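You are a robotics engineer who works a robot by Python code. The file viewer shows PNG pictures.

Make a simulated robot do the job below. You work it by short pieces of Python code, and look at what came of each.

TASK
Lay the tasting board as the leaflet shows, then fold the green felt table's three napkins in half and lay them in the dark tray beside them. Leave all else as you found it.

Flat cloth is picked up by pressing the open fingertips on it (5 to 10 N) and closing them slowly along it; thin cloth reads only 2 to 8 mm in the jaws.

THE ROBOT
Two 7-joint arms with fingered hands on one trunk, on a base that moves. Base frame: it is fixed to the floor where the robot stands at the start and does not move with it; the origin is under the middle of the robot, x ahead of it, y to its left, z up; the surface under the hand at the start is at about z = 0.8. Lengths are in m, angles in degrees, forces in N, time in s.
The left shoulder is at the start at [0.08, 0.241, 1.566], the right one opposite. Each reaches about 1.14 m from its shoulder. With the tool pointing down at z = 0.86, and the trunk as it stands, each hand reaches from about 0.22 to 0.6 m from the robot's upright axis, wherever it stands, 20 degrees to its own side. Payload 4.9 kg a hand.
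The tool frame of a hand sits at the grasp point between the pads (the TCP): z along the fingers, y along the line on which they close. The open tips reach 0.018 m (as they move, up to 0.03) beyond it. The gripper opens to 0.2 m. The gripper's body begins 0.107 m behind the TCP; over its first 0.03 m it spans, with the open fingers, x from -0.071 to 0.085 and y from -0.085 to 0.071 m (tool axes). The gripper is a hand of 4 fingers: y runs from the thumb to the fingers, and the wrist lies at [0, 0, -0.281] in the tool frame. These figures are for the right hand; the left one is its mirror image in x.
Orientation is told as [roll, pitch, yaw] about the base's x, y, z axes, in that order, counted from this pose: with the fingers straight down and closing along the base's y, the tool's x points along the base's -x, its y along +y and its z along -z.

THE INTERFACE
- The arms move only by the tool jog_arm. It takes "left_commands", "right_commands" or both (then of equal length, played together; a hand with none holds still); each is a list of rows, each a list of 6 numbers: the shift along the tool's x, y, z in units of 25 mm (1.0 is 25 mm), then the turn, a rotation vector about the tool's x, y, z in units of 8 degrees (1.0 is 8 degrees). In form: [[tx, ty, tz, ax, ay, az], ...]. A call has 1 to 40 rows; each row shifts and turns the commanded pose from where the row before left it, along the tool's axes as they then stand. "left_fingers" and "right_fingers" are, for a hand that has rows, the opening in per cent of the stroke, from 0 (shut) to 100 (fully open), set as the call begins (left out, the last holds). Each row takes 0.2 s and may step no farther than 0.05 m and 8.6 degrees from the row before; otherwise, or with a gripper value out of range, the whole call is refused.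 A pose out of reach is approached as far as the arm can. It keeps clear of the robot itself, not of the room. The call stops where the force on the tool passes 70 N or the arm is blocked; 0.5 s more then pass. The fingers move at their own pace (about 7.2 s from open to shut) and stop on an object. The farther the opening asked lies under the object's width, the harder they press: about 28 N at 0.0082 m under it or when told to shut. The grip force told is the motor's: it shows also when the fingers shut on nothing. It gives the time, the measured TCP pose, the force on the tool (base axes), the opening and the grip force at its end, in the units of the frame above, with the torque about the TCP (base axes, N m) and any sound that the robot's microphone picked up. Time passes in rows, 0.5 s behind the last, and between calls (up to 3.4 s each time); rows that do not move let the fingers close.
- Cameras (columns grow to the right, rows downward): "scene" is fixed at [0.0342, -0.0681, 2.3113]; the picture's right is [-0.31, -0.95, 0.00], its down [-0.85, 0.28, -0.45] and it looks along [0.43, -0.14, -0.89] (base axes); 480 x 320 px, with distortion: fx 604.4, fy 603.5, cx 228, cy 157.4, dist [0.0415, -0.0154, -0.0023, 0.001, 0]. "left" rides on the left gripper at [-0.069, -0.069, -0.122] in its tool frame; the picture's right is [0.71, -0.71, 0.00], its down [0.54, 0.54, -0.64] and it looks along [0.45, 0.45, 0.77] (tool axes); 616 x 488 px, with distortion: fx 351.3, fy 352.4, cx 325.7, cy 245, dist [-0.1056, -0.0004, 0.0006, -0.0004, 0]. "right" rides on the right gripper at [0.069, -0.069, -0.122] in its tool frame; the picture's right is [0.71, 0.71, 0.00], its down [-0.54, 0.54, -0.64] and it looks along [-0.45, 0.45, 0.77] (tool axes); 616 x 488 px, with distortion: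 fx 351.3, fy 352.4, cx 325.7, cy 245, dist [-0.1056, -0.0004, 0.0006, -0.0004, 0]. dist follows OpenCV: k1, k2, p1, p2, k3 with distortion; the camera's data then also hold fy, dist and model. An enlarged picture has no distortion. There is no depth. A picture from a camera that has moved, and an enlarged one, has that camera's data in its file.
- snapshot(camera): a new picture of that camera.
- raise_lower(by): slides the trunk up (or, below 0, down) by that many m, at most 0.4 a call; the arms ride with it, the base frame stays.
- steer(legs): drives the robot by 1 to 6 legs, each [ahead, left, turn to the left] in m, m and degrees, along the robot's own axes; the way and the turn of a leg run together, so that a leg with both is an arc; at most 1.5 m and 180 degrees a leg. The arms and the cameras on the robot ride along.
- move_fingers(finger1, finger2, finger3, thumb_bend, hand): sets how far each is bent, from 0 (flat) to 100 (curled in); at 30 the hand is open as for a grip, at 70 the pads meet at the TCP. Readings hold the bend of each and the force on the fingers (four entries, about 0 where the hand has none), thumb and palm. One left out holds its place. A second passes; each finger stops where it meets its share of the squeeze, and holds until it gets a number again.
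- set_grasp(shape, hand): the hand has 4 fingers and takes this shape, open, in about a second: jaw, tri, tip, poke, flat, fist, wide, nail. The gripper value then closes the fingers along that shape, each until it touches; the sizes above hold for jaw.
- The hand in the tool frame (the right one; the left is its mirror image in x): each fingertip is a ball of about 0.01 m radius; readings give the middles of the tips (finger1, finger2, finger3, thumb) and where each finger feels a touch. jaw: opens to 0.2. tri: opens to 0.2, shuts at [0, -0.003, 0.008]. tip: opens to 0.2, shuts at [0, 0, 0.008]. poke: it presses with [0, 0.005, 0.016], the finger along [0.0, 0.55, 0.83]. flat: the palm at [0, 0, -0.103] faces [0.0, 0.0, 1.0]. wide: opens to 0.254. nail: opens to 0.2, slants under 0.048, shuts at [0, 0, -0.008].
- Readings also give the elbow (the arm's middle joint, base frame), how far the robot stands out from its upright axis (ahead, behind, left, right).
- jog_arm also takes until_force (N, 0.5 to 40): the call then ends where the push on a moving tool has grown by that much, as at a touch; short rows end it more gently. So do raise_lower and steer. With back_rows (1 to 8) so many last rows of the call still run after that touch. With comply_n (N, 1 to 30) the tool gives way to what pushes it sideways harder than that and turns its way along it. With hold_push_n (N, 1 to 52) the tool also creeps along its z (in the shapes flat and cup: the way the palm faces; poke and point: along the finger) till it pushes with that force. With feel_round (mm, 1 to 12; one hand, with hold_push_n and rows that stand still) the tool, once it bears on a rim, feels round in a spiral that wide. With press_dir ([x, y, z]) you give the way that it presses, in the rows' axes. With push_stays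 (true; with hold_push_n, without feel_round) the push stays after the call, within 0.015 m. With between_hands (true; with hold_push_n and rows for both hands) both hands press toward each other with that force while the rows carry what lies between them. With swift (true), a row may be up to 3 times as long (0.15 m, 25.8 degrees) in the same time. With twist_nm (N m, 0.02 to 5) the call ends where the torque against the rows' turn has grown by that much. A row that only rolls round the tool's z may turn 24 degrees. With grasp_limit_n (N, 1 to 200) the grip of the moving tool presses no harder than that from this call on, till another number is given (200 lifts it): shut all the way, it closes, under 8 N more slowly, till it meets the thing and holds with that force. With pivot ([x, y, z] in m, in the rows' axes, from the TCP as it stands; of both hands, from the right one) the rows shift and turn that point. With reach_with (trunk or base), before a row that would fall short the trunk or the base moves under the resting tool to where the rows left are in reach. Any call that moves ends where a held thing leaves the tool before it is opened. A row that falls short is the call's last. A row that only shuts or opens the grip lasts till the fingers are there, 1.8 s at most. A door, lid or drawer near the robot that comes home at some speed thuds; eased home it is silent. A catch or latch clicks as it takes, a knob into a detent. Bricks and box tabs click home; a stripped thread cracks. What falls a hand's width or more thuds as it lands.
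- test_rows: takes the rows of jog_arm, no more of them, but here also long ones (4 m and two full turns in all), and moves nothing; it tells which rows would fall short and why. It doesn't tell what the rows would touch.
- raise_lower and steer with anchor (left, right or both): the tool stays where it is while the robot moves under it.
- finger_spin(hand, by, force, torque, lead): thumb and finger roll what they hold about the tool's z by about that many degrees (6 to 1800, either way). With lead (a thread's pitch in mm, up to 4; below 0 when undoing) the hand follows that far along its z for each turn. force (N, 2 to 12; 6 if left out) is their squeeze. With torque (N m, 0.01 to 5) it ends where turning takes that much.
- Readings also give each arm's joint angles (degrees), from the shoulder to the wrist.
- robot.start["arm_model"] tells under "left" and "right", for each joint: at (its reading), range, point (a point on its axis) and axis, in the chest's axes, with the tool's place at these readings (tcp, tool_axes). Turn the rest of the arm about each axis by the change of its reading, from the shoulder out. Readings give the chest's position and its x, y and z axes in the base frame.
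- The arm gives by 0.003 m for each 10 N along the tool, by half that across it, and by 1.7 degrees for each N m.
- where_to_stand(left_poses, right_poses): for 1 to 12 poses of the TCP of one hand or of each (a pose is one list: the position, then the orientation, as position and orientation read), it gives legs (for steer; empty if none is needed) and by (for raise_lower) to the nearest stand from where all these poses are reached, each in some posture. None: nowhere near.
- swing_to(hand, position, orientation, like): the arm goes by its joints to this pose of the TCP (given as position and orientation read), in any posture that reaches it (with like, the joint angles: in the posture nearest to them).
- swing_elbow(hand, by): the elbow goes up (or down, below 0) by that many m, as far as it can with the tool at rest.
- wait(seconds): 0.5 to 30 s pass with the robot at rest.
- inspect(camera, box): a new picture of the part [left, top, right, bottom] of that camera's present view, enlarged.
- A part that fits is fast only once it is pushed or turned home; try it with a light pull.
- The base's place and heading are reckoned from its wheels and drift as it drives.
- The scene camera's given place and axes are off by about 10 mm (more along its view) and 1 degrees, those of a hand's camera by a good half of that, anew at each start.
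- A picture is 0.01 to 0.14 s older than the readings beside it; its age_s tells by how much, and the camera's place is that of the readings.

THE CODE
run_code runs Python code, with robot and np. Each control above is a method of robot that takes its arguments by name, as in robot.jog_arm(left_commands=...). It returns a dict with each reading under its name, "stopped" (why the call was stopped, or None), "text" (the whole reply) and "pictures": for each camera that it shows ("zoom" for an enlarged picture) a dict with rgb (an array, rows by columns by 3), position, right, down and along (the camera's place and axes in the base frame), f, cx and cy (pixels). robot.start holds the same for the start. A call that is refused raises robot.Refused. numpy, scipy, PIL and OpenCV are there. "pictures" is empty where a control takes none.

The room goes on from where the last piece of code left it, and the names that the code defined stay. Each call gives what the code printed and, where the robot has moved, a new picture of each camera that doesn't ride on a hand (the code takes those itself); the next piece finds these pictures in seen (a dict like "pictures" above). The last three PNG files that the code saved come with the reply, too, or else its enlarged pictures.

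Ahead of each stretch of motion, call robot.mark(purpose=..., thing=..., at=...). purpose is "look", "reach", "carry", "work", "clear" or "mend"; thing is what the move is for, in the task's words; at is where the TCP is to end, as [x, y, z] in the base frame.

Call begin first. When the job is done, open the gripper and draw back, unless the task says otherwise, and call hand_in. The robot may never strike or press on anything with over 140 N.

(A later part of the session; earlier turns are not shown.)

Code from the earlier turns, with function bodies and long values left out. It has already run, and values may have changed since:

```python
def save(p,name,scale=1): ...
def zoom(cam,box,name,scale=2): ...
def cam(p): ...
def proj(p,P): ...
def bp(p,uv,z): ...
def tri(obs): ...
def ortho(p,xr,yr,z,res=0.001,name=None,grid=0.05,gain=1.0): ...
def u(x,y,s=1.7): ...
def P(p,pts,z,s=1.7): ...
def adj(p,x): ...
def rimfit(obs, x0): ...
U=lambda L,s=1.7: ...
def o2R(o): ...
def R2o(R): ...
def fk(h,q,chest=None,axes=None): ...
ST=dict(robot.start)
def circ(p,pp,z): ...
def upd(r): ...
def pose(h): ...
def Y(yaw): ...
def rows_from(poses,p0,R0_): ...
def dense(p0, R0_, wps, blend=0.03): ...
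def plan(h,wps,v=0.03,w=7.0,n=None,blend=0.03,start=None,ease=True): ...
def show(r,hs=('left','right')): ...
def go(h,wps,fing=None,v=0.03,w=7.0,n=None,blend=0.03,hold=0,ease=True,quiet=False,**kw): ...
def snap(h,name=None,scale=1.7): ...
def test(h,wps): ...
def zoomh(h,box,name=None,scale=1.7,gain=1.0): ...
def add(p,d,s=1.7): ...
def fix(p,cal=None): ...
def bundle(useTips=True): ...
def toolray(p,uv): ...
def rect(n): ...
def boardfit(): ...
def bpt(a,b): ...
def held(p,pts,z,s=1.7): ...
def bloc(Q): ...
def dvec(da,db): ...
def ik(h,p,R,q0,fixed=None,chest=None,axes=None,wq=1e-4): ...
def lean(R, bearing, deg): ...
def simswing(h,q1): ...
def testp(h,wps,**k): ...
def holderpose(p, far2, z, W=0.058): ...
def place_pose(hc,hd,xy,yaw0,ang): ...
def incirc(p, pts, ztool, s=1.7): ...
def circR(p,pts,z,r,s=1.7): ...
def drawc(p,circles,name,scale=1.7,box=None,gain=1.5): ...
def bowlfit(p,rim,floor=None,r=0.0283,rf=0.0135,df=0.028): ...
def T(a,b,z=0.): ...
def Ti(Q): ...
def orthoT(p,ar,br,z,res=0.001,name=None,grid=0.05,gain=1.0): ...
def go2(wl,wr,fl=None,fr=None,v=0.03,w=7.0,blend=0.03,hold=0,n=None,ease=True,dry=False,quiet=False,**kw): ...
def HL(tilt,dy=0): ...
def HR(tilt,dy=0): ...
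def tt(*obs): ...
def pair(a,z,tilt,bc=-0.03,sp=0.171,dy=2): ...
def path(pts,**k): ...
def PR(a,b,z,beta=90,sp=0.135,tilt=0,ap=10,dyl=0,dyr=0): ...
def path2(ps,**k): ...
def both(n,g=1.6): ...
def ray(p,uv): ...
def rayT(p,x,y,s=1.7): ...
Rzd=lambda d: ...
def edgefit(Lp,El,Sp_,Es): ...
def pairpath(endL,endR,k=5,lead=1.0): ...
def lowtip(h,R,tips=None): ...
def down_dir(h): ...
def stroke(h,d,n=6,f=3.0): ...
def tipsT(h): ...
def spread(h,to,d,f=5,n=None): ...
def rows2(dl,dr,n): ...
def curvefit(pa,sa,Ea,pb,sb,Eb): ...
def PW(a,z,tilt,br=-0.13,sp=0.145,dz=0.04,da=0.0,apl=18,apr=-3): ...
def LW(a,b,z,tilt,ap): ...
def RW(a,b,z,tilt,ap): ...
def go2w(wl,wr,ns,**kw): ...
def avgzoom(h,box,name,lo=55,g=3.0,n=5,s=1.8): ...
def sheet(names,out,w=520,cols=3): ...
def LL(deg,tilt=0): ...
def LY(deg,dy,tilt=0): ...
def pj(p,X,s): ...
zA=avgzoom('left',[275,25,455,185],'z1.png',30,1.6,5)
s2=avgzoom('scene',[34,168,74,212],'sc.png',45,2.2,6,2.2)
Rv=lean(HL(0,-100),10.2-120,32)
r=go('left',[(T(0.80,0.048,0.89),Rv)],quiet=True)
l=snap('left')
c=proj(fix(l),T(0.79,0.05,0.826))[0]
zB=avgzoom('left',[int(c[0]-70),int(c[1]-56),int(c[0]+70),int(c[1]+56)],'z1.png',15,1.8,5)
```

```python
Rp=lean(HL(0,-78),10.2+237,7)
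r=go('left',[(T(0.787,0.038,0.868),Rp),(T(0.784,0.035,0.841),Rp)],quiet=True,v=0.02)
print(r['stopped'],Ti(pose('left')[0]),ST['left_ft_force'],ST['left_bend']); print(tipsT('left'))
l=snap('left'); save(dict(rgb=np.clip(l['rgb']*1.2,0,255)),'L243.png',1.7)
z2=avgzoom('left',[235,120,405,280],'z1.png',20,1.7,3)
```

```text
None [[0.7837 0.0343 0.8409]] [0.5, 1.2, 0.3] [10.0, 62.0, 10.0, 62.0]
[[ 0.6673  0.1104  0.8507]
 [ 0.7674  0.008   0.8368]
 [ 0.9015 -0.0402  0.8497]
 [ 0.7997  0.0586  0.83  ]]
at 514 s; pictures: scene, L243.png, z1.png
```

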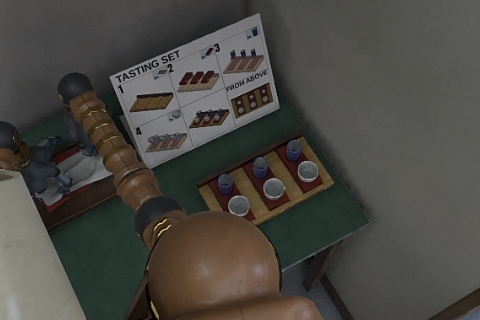

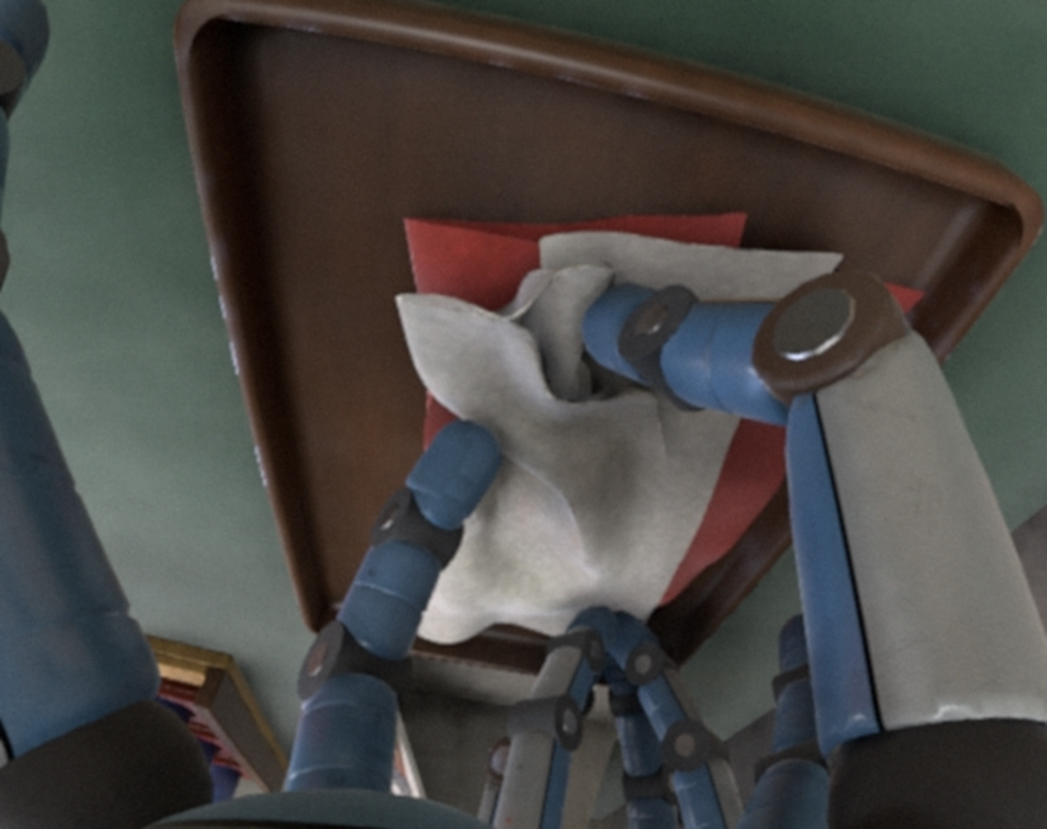

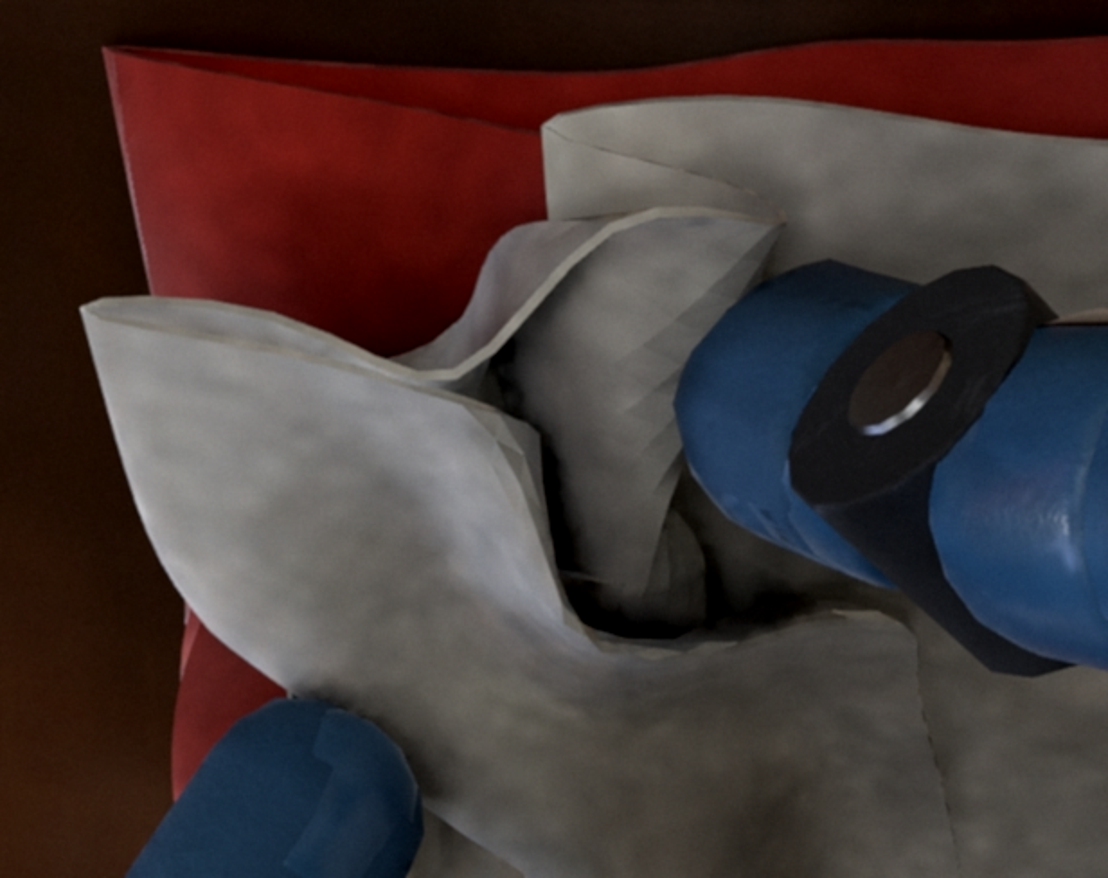

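```python
print('tip',tt((zB,(573,577),1.8),(z2,(607,583),1.8)))
print('D',tt((zB,(530,677),1.8),(z2,(612,657),1.8)))
print('p2',tt((zB,(545,92),1.8),(z2,(784,216),1.8)), 'p2in',tt((zB,(575,510),1.8),(z2,(668,515),1.8)))
z3=avgzoom('left',[305,205,365,255],'z1.png',8,3.0,8)
```

```text
tip (array([0.7882, 0.0366, 0.8262]), np.float64(0.0))
D (array([0.7885, 0.0402, 0.8383]), np.float64(0.0007))
p2 (array([0.7935, 0.0718, 0.8179]), np.float64(0.0012)) p2in (array([0.7912, 0.0473, 0.8285]), np.float64(0.0001))
at 514 s; pictures: z1.png
```

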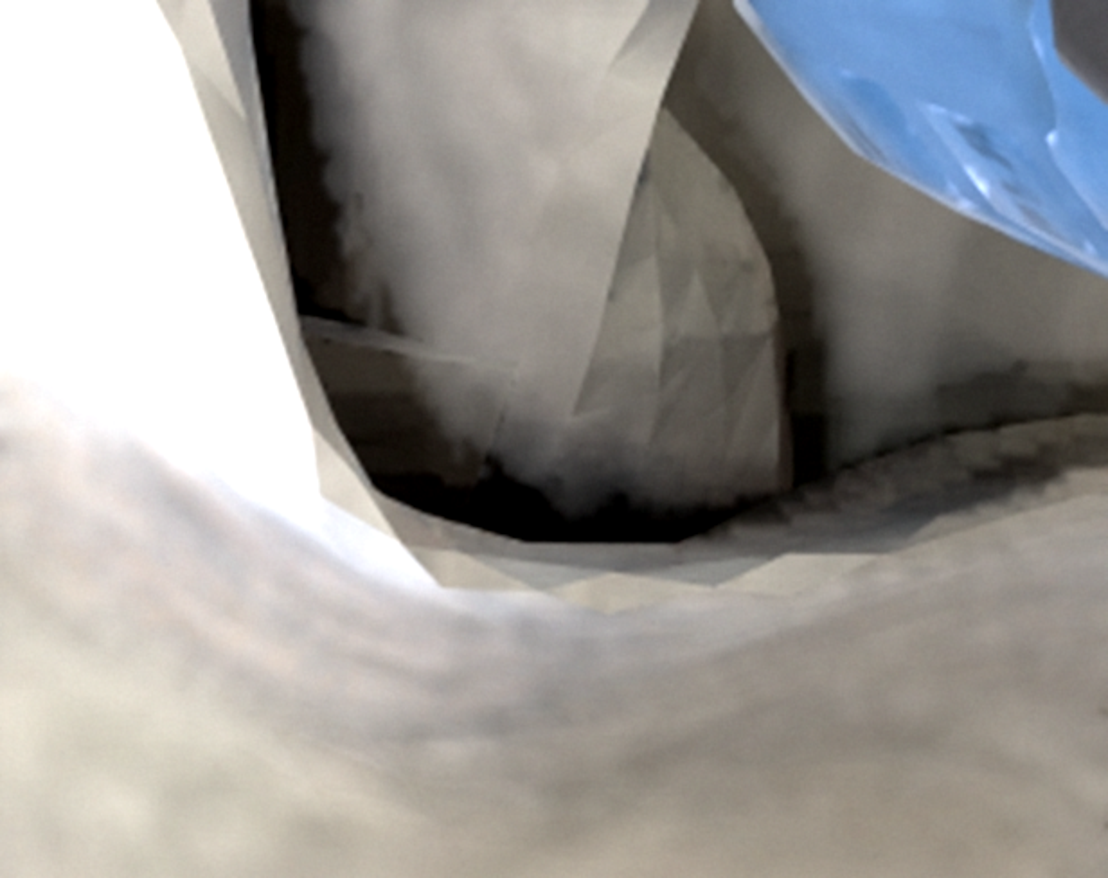

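```python
Rp=lean(HL(0,-78),10.2+237,1)
r=go('left',[(T(0.783,0.032,0.8425),Rp)],n=2,quiet=True)
r=upd(robot.move_fingers(hand='left',finger2=80,thumb_bend=80))
print(r['stopped'],Ti(pose('left')[0]),ST['left_ft_force'],ST['left_bend']); print(tipsT('left'))
l=snap('left'); save(dict(rgb=np.clip(l['rgb']*1.2,0,255)),'L244.png',1.7)
r=go('left',[(T(0.792,0.037,0.858),Rp)],n=3,quiet=True)
print(r['stopped'],Ti(pose('left')[0]),ST['left_ft_force'],ST['left_bend']); print(tipsT('left'))
l=snap('left'); save(dict(rgb=np.clip(l['rgb']*1.2,0,255)),'L245.png',1.7)
z2=avgzoom('left',[235,120,405,280],'z1.png',20,1.7,3)
```

```text
None [[0.7835 0.0319 0.843 ]] [0.0, 0.5, -0.9] [10.0, 71.0, 10.0, 72.0]
[[ 0.6665  0.1072  0.8521]
 [ 0.7767  0.0207  0.8409]
 [ 0.9008 -0.0433  0.8526]
 [ 0.7836  0.0319  0.8421]]
stopped in row 3 (left hand): the held thing left the tool; the commanded pose is now the measured one [[0.7919 0.0363 0.858 ]] [0.1, 0.5, -0.5] [10.0, 71.0, 10.0, 72.0]
[[ 0.6749  0.1117  0.8671]
 [ 0.785   0.0252  0.8559]
 [ 0.9092 -0.0389  0.8676]
 [ 0.7919  0.0364  0.8571]]
at 517 s; pictures: scene, L244.png, L245.png, z1.png
```

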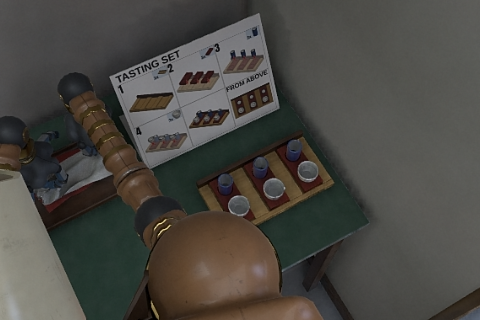

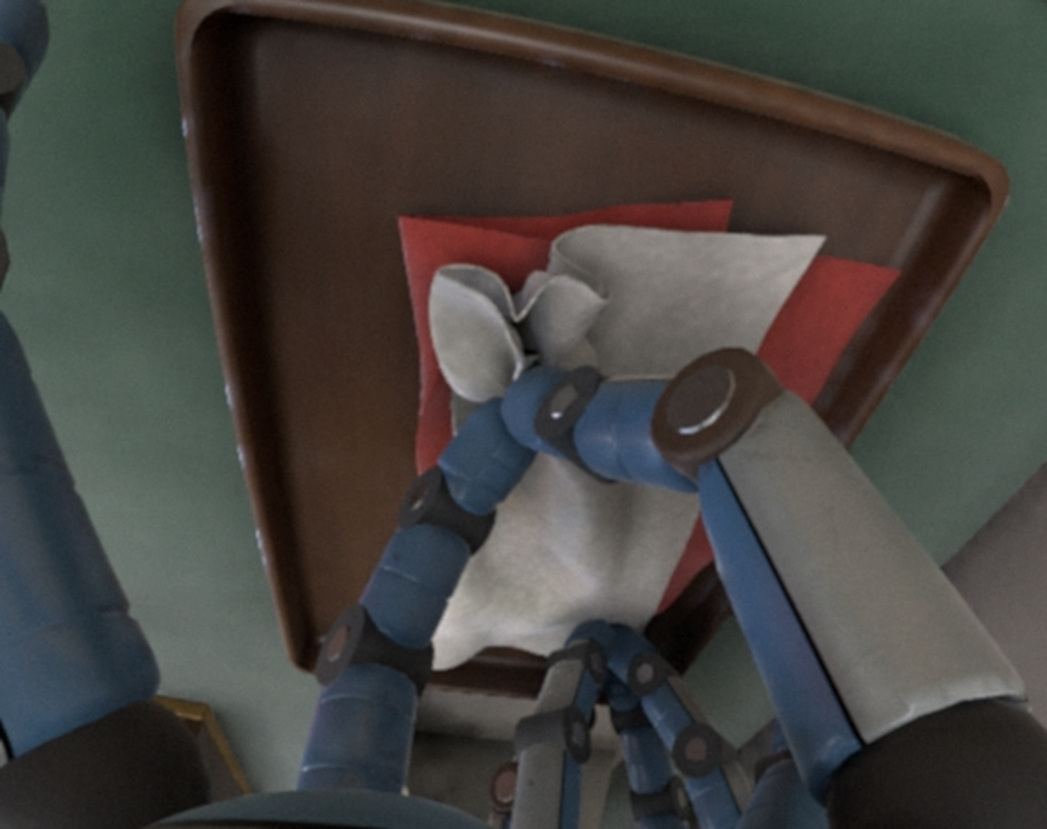

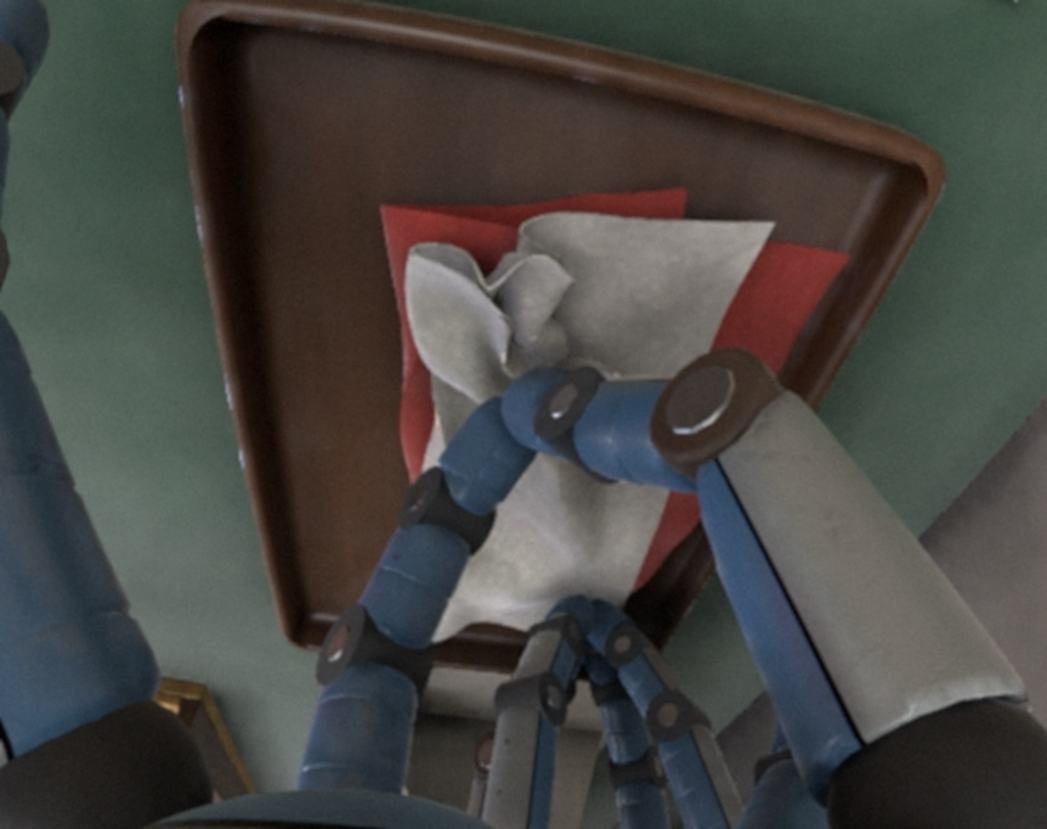

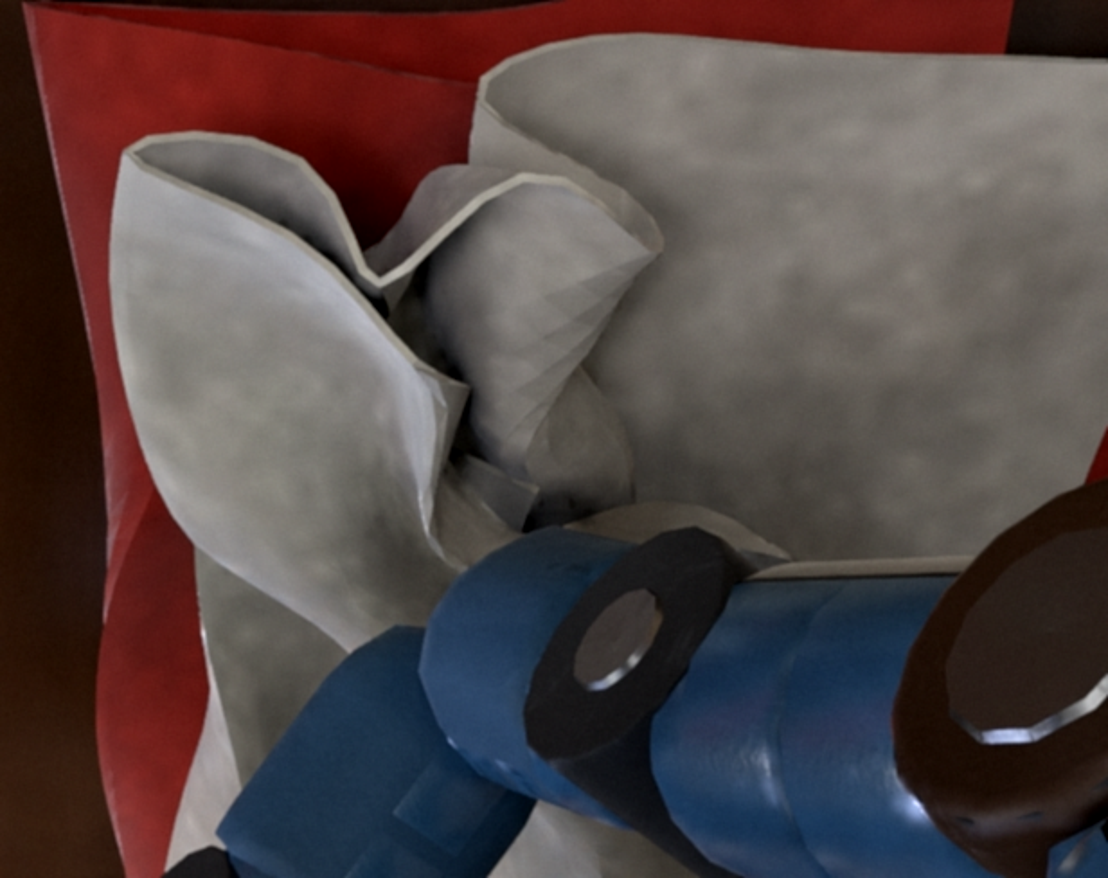

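```python
import inspect as _insp
pl=snap('left','l.png')
pr=snap('right','r.png')
print(tipsT('left'))
print(Ti(pose('left')[0]),Ti(pose('right')[0]))
```

```text
[[ 0.6749  0.1117  0.8671]
 [ 0.785   0.0252  0.8559]
 [ 0.9092 -0.0389  0.8676]
 [ 0.7919  0.0364  0.8571]]
[[0.7919 0.0363 0.858 ]] [[ 0.8519 -0.1288  0.8298]]
at 517 s; pictures: l.png, r.png
```

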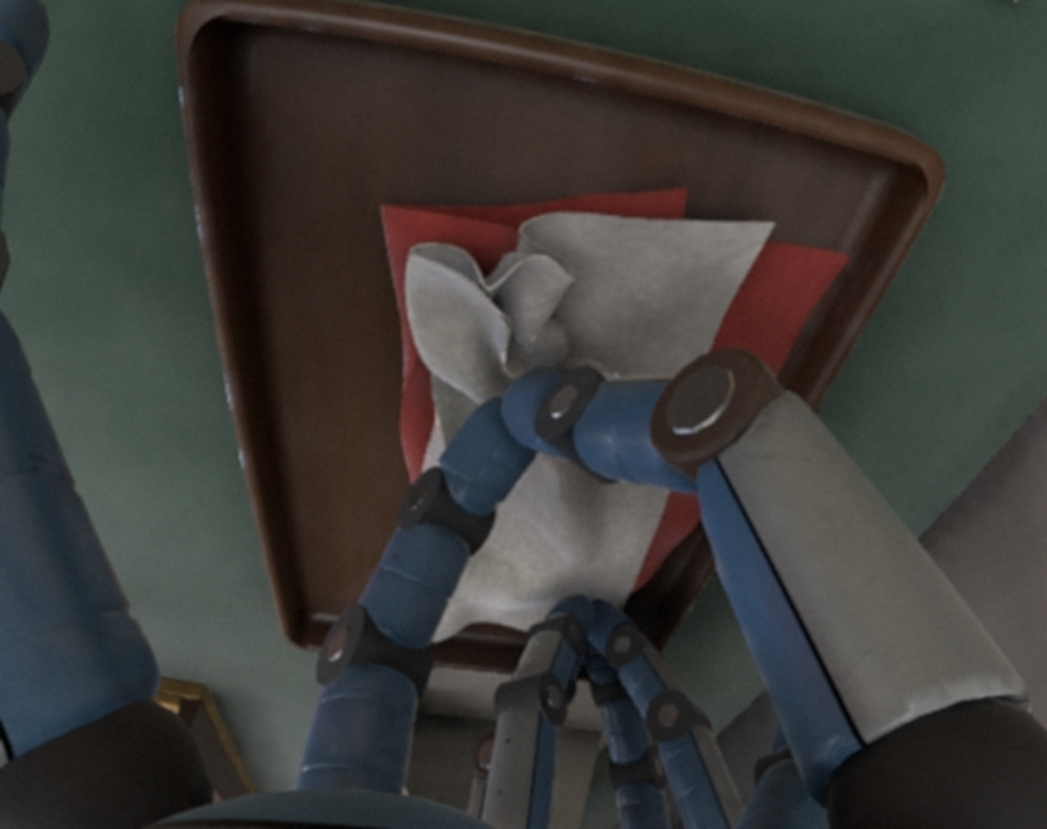

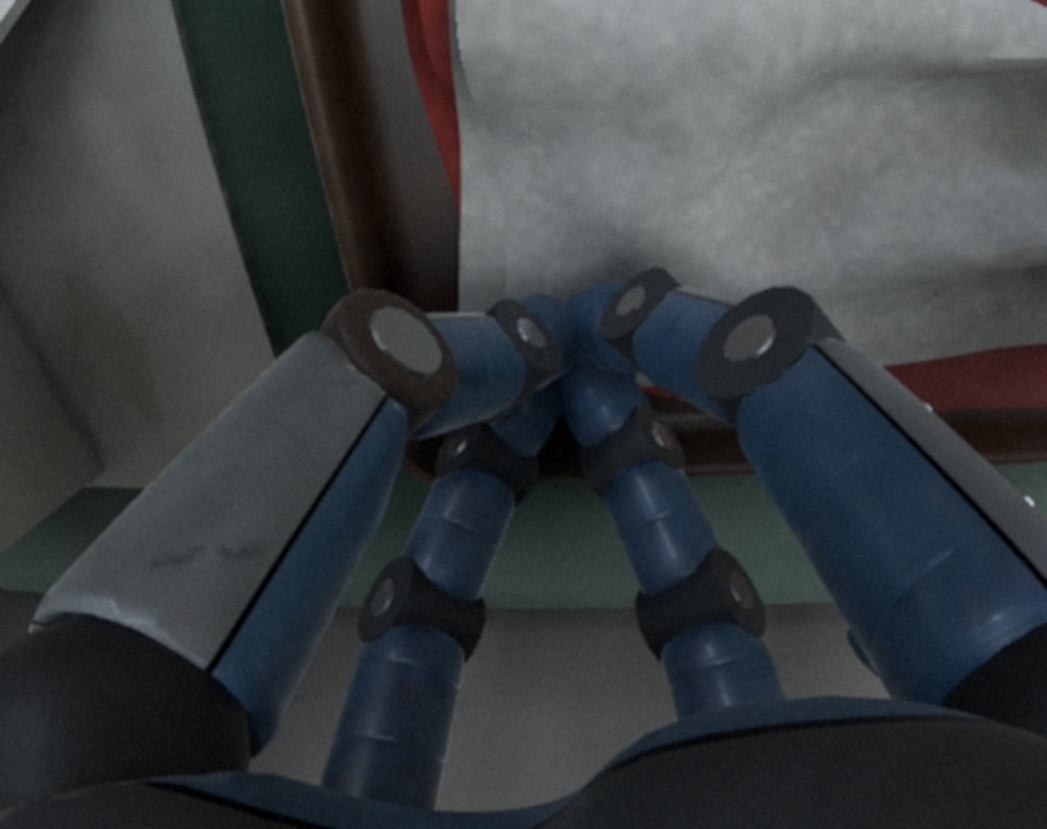

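```python
z1=avgzoom('left',[215,100,395,243],'z1.png',lo=20,g=2.0,n=5,s=1.8)
z2=avgzoom('scene',[20,130,110,220],'z2.png',lo=10,g=1.6,n=5,s=2.2)
print(z1['rgb'].shape,z2['rgb'].shape)
```

```text
(488, 616, 3) (320, 480, 3)
at 517 s; pictures: z1.png, z2.png
```

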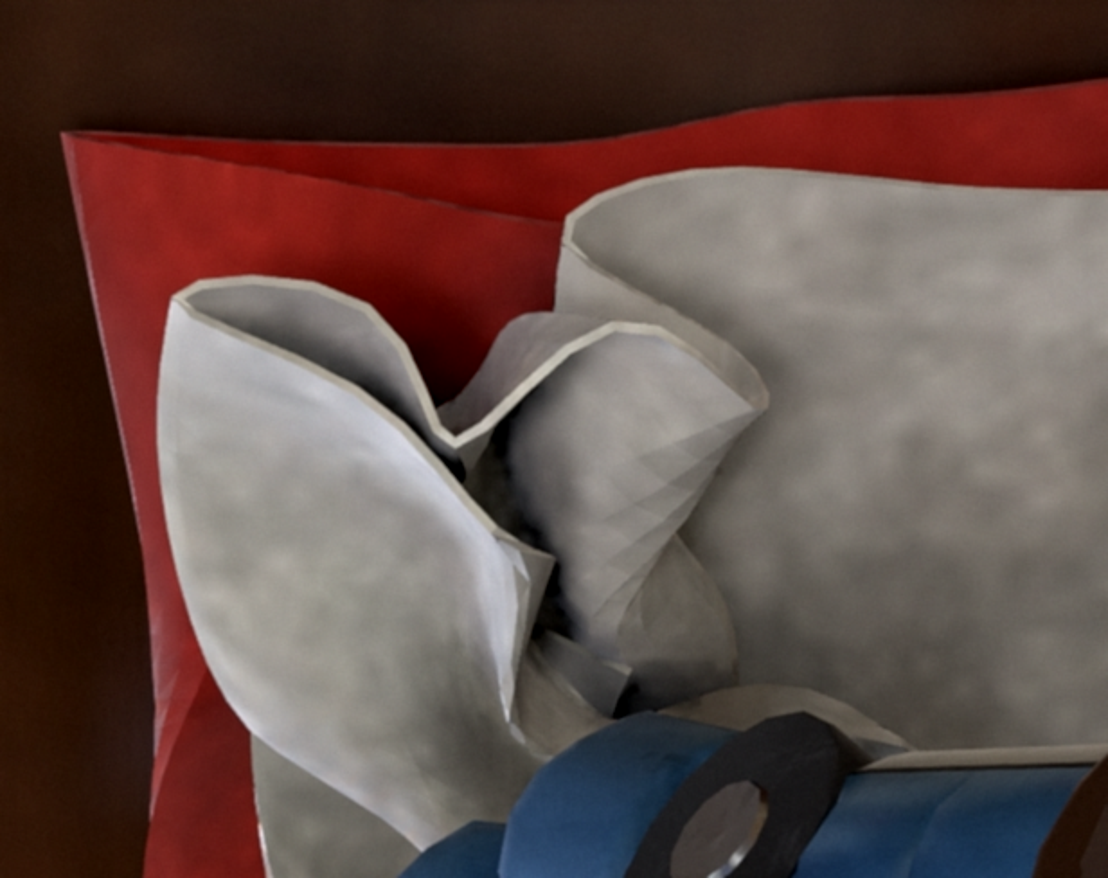

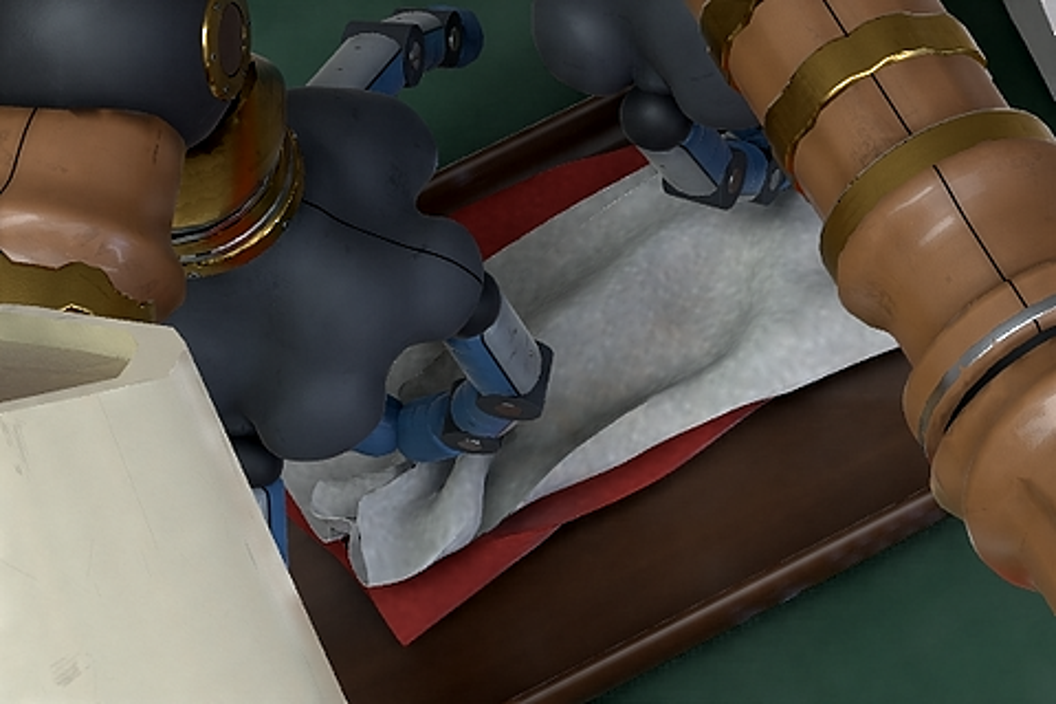

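```python
robot.mark(purpose='mend',thing='white napkin',at=[float(x) for x in T(0.792,0.036,0.836)])
r=upd(robot.move_fingers(finger2=61,thumb_bend=61,hand='left'))
print(tipsT('left'))
z1=avgzoom('left',[230,130,410,273],'z1.png',lo=20,g=2.0,n=5,s=1.8)
z2=avgzoom('scene',[20,160,80,220],'z2.png',lo=10,g=1.6,n=5,s=2.2)
```

```text
[[ 0.6747  0.1116  0.867 ]
 [ 0.774   0.0088  0.8506]
 [ 0.9091 -0.0389  0.8675]
 [ 0.8092  0.0628  0.8496]]
at 518 s; pictures: scene, z1.png, z2.png
```

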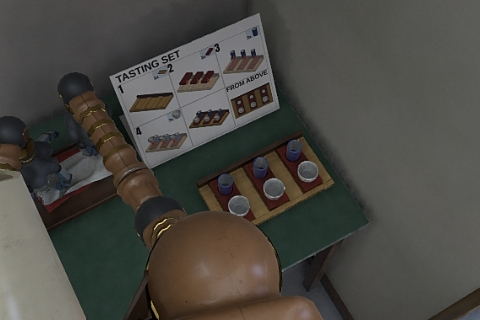

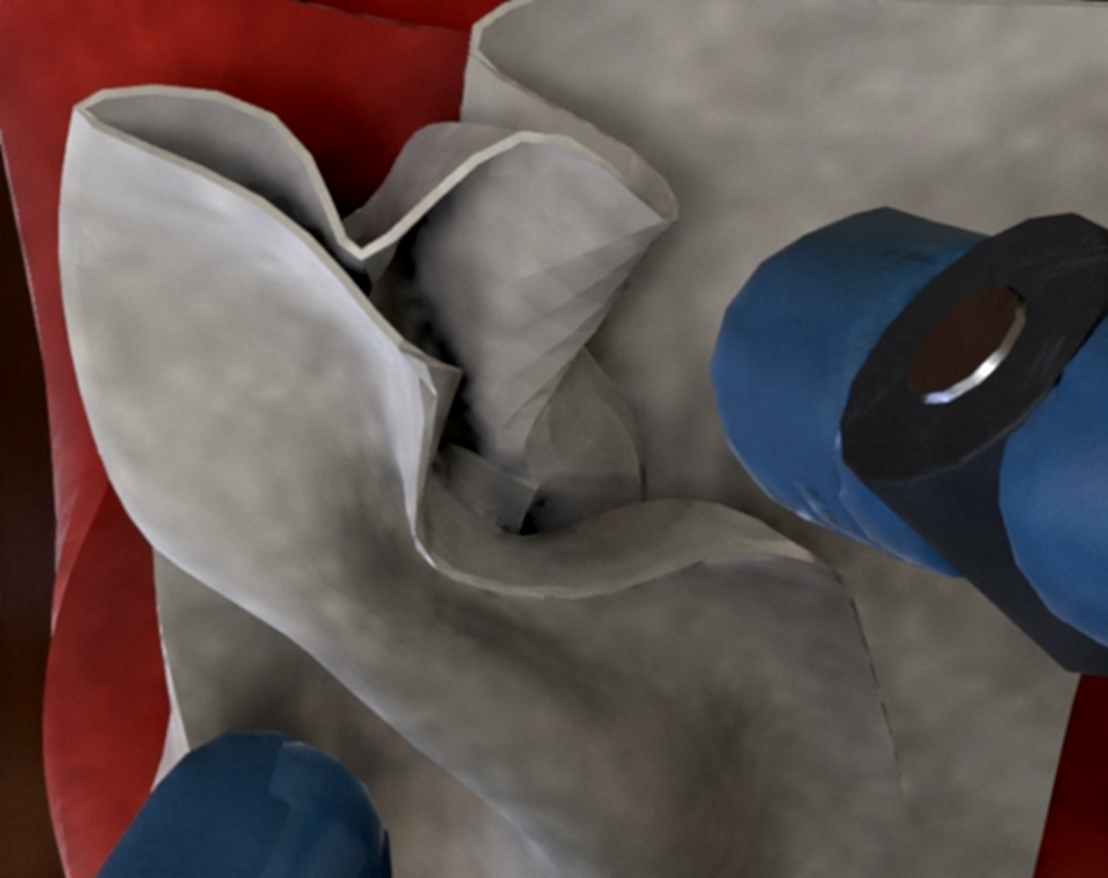

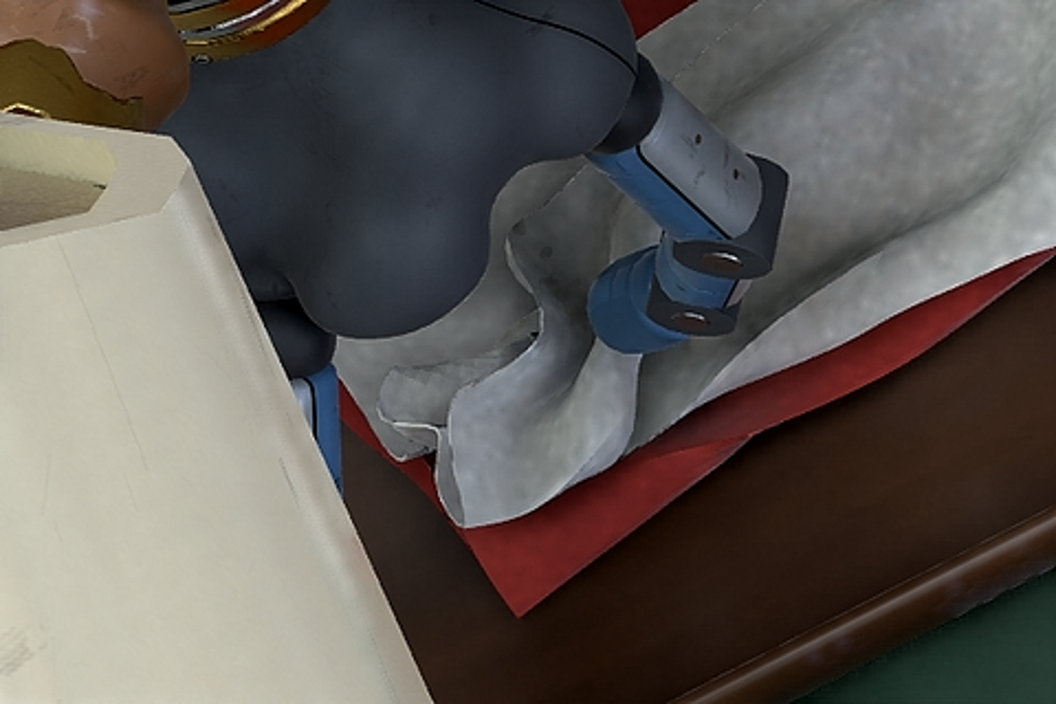

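```python
for nm,a,b in [('p3',(78,108),(465,526)),('A',(437,392),(452,400)),('A2',(405,345),(450,415)),('D',(418,540),(500,365)),('D2',(418,540),(530,345)),('mid',(560,595),(540,315)),('B',(810,555),(508,245)),('B2',(705,562),(525,280)),('p2',(677,212),(379,412)),('V',(362,258),(440,428)),('redfold',None,None)]:
    if a is None: continue
    print(nm,tt((z1,a,1.8),(z2,b,2.2)))
for z in (0.825,0.83,0.835,0.84):
    print(z,P(fix(z1),[(437,392),(418,540),(560,595),(810,555),(537,483)],z,1.8).round(3).tolist())
```

```text
p3 (array([0.752 , 0.0655, 0.8328]), np.float64(0.0))
A (array([0.7791, 0.0552, 0.8425]), np.float64(0.0021))
A2 (array([0.7765, 0.0572, 0.8405]), np.float64(0.0017))
D (array([0.7802, 0.0428, 0.8447]), np.float64(0.0014))
D2 (array([0.7825, 0.0367, 0.8385]), np.float64(0.0009))
mid (array([0.7934, 0.0315, 0.8334]), np.float64(0.0015))
B (array([0.8167, 0.0329, 0.8242]), np.float64(0.0001))
B2 (array([0.8065, 0.0322, 0.8263]), np.float64(0.001))
p2 (array([0.7917, 0.0704, 0.8333]), np.float64(0.0049))
V (array([0.7737, 0.0614, 0.8389]), np.float64(0.0001))
0.825 [[0.762, 0.18, 0.825], [0.765, 0.166, 0.825], [0.779, 0.165, 0.825], [0.798, 0.177, 0.825], [0.773, 0.175, 0.825]]
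0.83 [[0.761, 0.184, 0.83], [0.764, 0.169, 0.83], [0.778, 0.168, 0.83], [0.796, 0.181, 0.83], [0.772, 0.178, 0.83]]
0.835 [[0.76, 0.187, 0.835], [0.763, 0.173, 0.835], [0.776, 0.172, 0.835], [0.794, 0.184, 0.835], [0.77, 0.182, 0.835]]
0.84 [[0.759, 0.19, 0.84], [0.763, 0.176, 0.84], [0.775, 0.175, 0.84], [0.792, 0.187, 0.84], [0.769, 0.185, 0.84]]
at 518 s; pictures: none, as the robot has not moved
```

```python
Rq=pose('left')[1]
r=upd(robot.move_fingers(finger2=64,thumb_bend=64,hand='left'))
go('left',[(T(0.784,0.041,0.848),Rq),(T(0.783,0.0405,0.8362),Rq)],v=0.008,blend=0.004,until_force=8)
print(tipsT('left'), ST['left_finger_forces'] if 'left_finger_forces' in ST else [k for k in ST if k.startswith('left')])
z1=avgzoom('left',[230,140,410,283],'z1.png',lo=20,g=2.0,n=5,s=1.8)
z2=avgzoom('scene',[20,160,80,220],'z2.png',lo=10,g=1.6,n=5,s=2.2)
```

```text
t 520.3 stopped None chest z 1.5376
left [0.763, 0.1789, 0.8362] [1.2, 0.3, 157.3] F [0.3, 0.4, 0.0] w 0.1274 g 0.2 elbow [0.372, 0.326, 1.171]
   q [-16.0, 30.2, -17.7, 59.6, 9.9, -88.1, -91.8] ff [0.1, 0.0, 0.1, 0.0, 0.0, 0.1] tips [[-0.1391, 0.0005, -0.0098], [-0.0001, 0.0248, 0.0073], [0.1394, -0.0004, -0.0089], [0.0004, -0.0253, 0.0073]]
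  + left joints allow a turn about the tool's z of [90.0, -280.0]
[[ 0.6656  0.1163  0.8453]
 [ 0.769   0.02    0.8294]
 [ 0.8999 -0.0342  0.8458]
 [ 0.7966  0.0618  0.8284]] ['left_position', 'left_orientation', 'left_ft_force', 'left_ft_torque', 'left_width', 'left_gripper_force', 'left_shape', 'left_bend', 'left_finger forces', 'left_fingertips', 'left_joint angles', 'left_elbow', 'left_mean force', "left joints allow a turn about the tool's z of", 'left hand out of reach, approached as far as the arm can', 'left_touch', 'left_still pressing with']
at 520 s; pictures: scene, z1.png, z2.png
```

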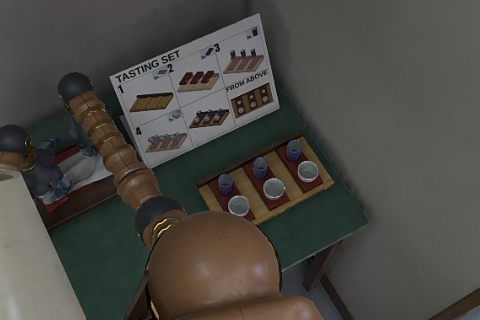

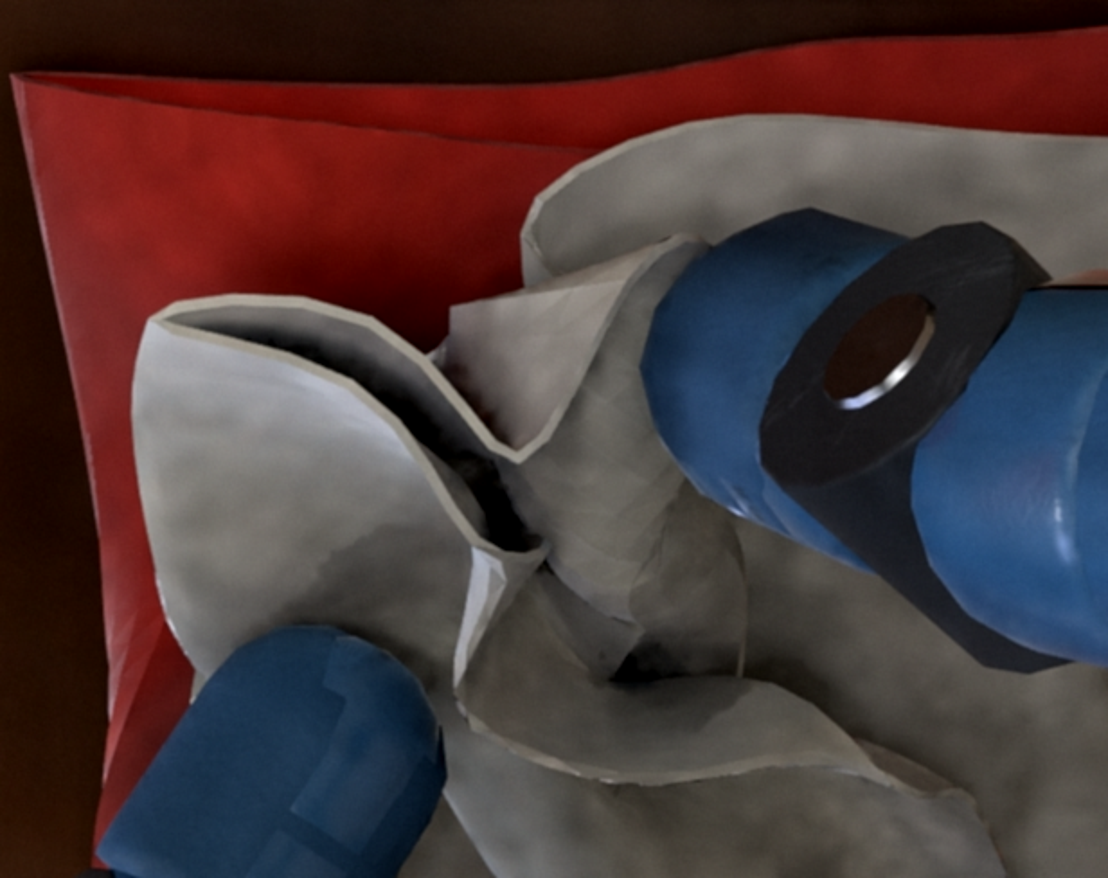

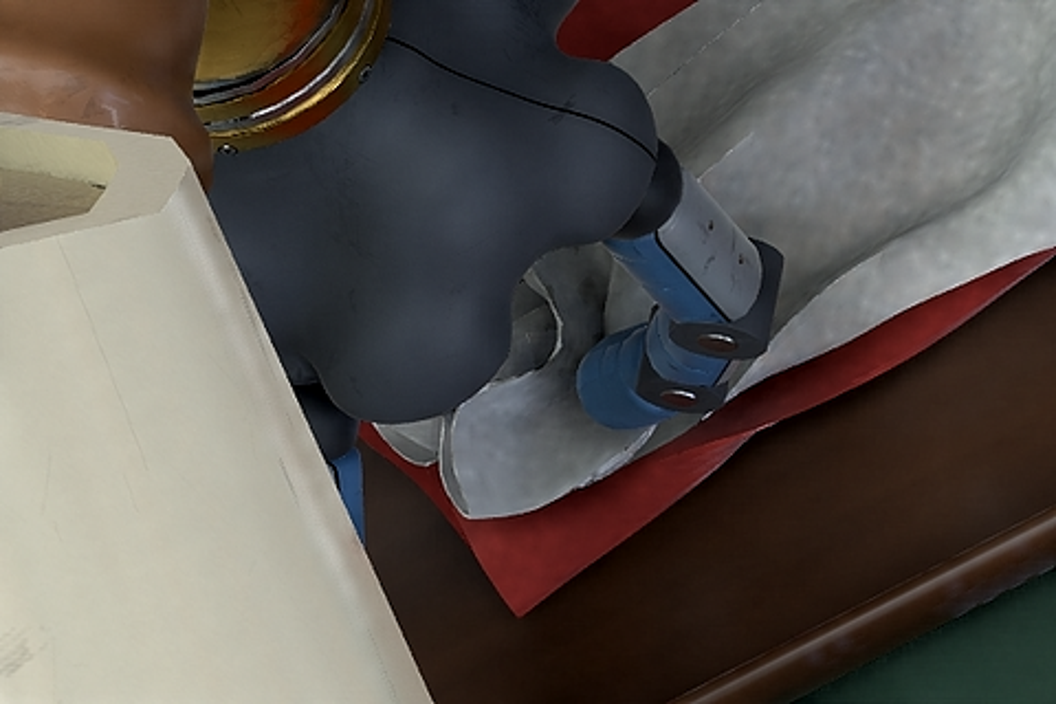

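```python
for nm,a,b in [('p3',(150,320),(467,517)),('A',(478,545),(457,410)),('A1',(500,560),(490,385)),('D',(458,690),(548,360)),('D2',(458,690),(530,372)),('mid',(600,778),(561,330)),('V',(517,457),(443,420))]:
    print(nm,tt((z1,a,1.8),(z2,b,2.2)))
```

```text
p3 (array([0.7525, 0.0641, 0.8352]), np.float64(0.0001))
A (array([0.7755, 0.0559, 0.8415]), np.float64(0.0007))
A1 (array([0.7795, 0.0484, 0.8346]), np.float64(0.001))
D (array([0.779 , 0.0348, 0.834 ]), np.float64(0.0012))
D2 (array([0.7776, 0.0388, 0.8376]), np.float64(0.0))
mid (array([0.7889, 0.0288, 0.8324]), np.float64(0.002))
V (array([0.7773, 0.06  , 0.8365]), np.float64(0.0007))
at 520 s; pictures: none, as the robot has not moved
```

```python
go('left',[(T(0.7825,0.0405,0.8345),Rq)],n=1,quiet=True)
r=upd(robot.move_fingers(finger2=80,thumb_bend=80,hand='left'))
print(tipsT('left'), ST['left_finger forces'],ST['left_bend'],ST['left_ft_force'])
z1=avgzoom('left',[230,140,410,283],'z1.png',lo=20,g=2.0,n=5,s=1.8)
z2=avgzoom('scene',[20,160,80,220],'z2.png',lo=10,g=1.6,n=5,s=2.2)
```

```text
[[ 0.6661  0.1158  0.8437]
 [ 0.7761  0.0291  0.8309]
 [ 0.9005 -0.0347  0.8442]
 [ 0.7855  0.0451  0.8297]] [0.0, 0.0, 0.0, 0.1, 0.1, 0.1] [10.0, 70.0, 10.0, 69.0] [0.5, 0.1, 0.4]
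at 522 s; pictures: scene, z1.png, z2.png
```

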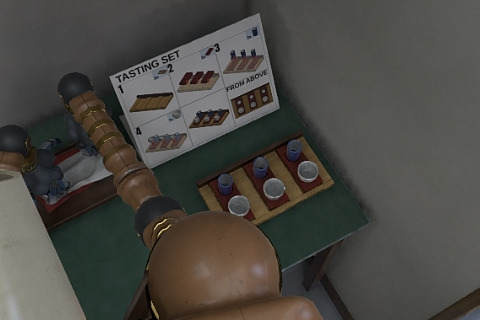

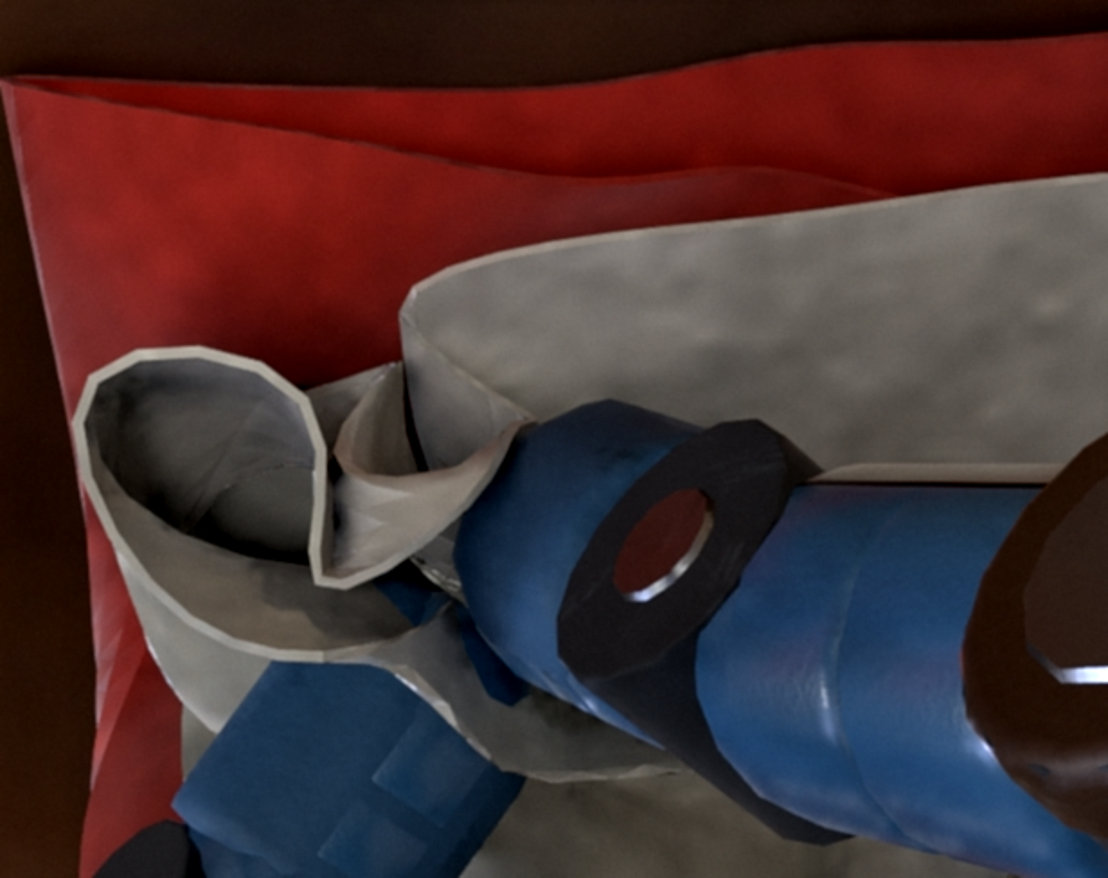

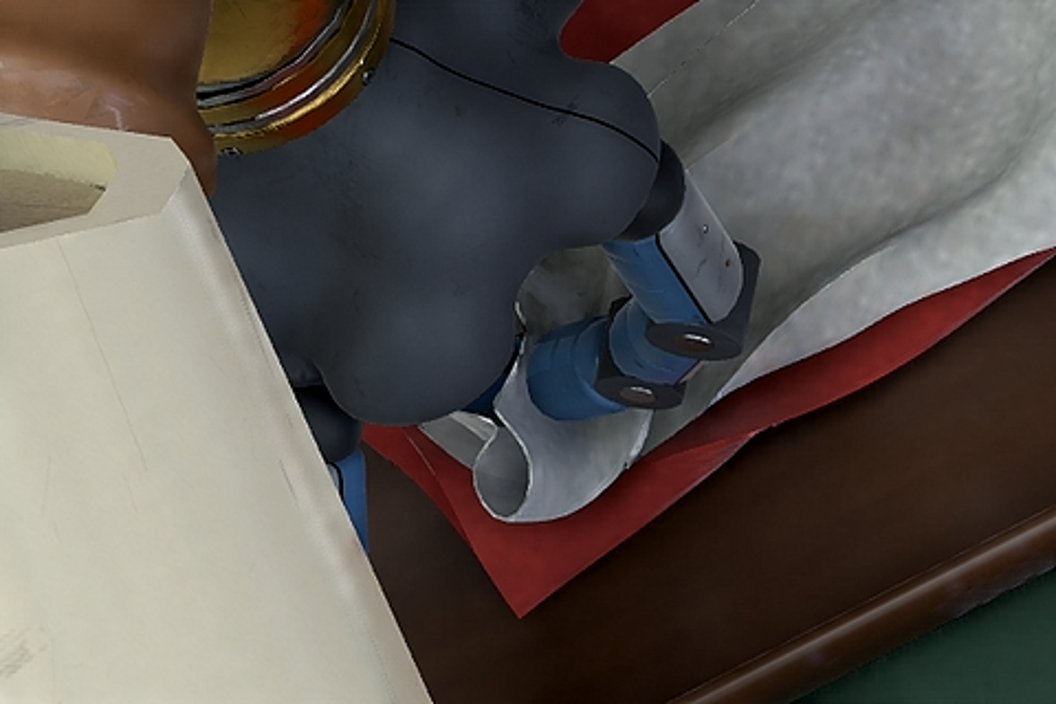

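```python
robot.mark(purpose='mend',thing='white napkin',at=[float(x) for x in T(0.834,0.06,0.84)])
go('left',[(T(0.785,0.042,0.848),Rq),(T(0.80,0.048,0.854),Rq)],v=0.008,blend=0.008,quiet=True)
print(tipsT('left'), ST['left_bend'],ST['left_ft_force'],ST['right_ft_force'])
z1=avgzoom('left',[200,110,420,284],'z1.png',lo=20,g=2.0,n=5,s=1.8)
z2=avgzoom('scene',[20,160,80,220],'z2.png',lo=10,g=1.6,n=5,s=2.2)
```

```text
[[ 0.6832  0.123   0.8638]
 [ 0.7931  0.0363  0.851 ]
 [ 0.9175 -0.0275  0.8643]
 [ 0.803   0.0516  0.85  ]] [10.0, 70.0, 10.0, 69.0] [0.1, 0.5, -0.7] [-1.3, 1.6, -0.2]
at 523 s; pictures: scene, z1.png, z2.png
```

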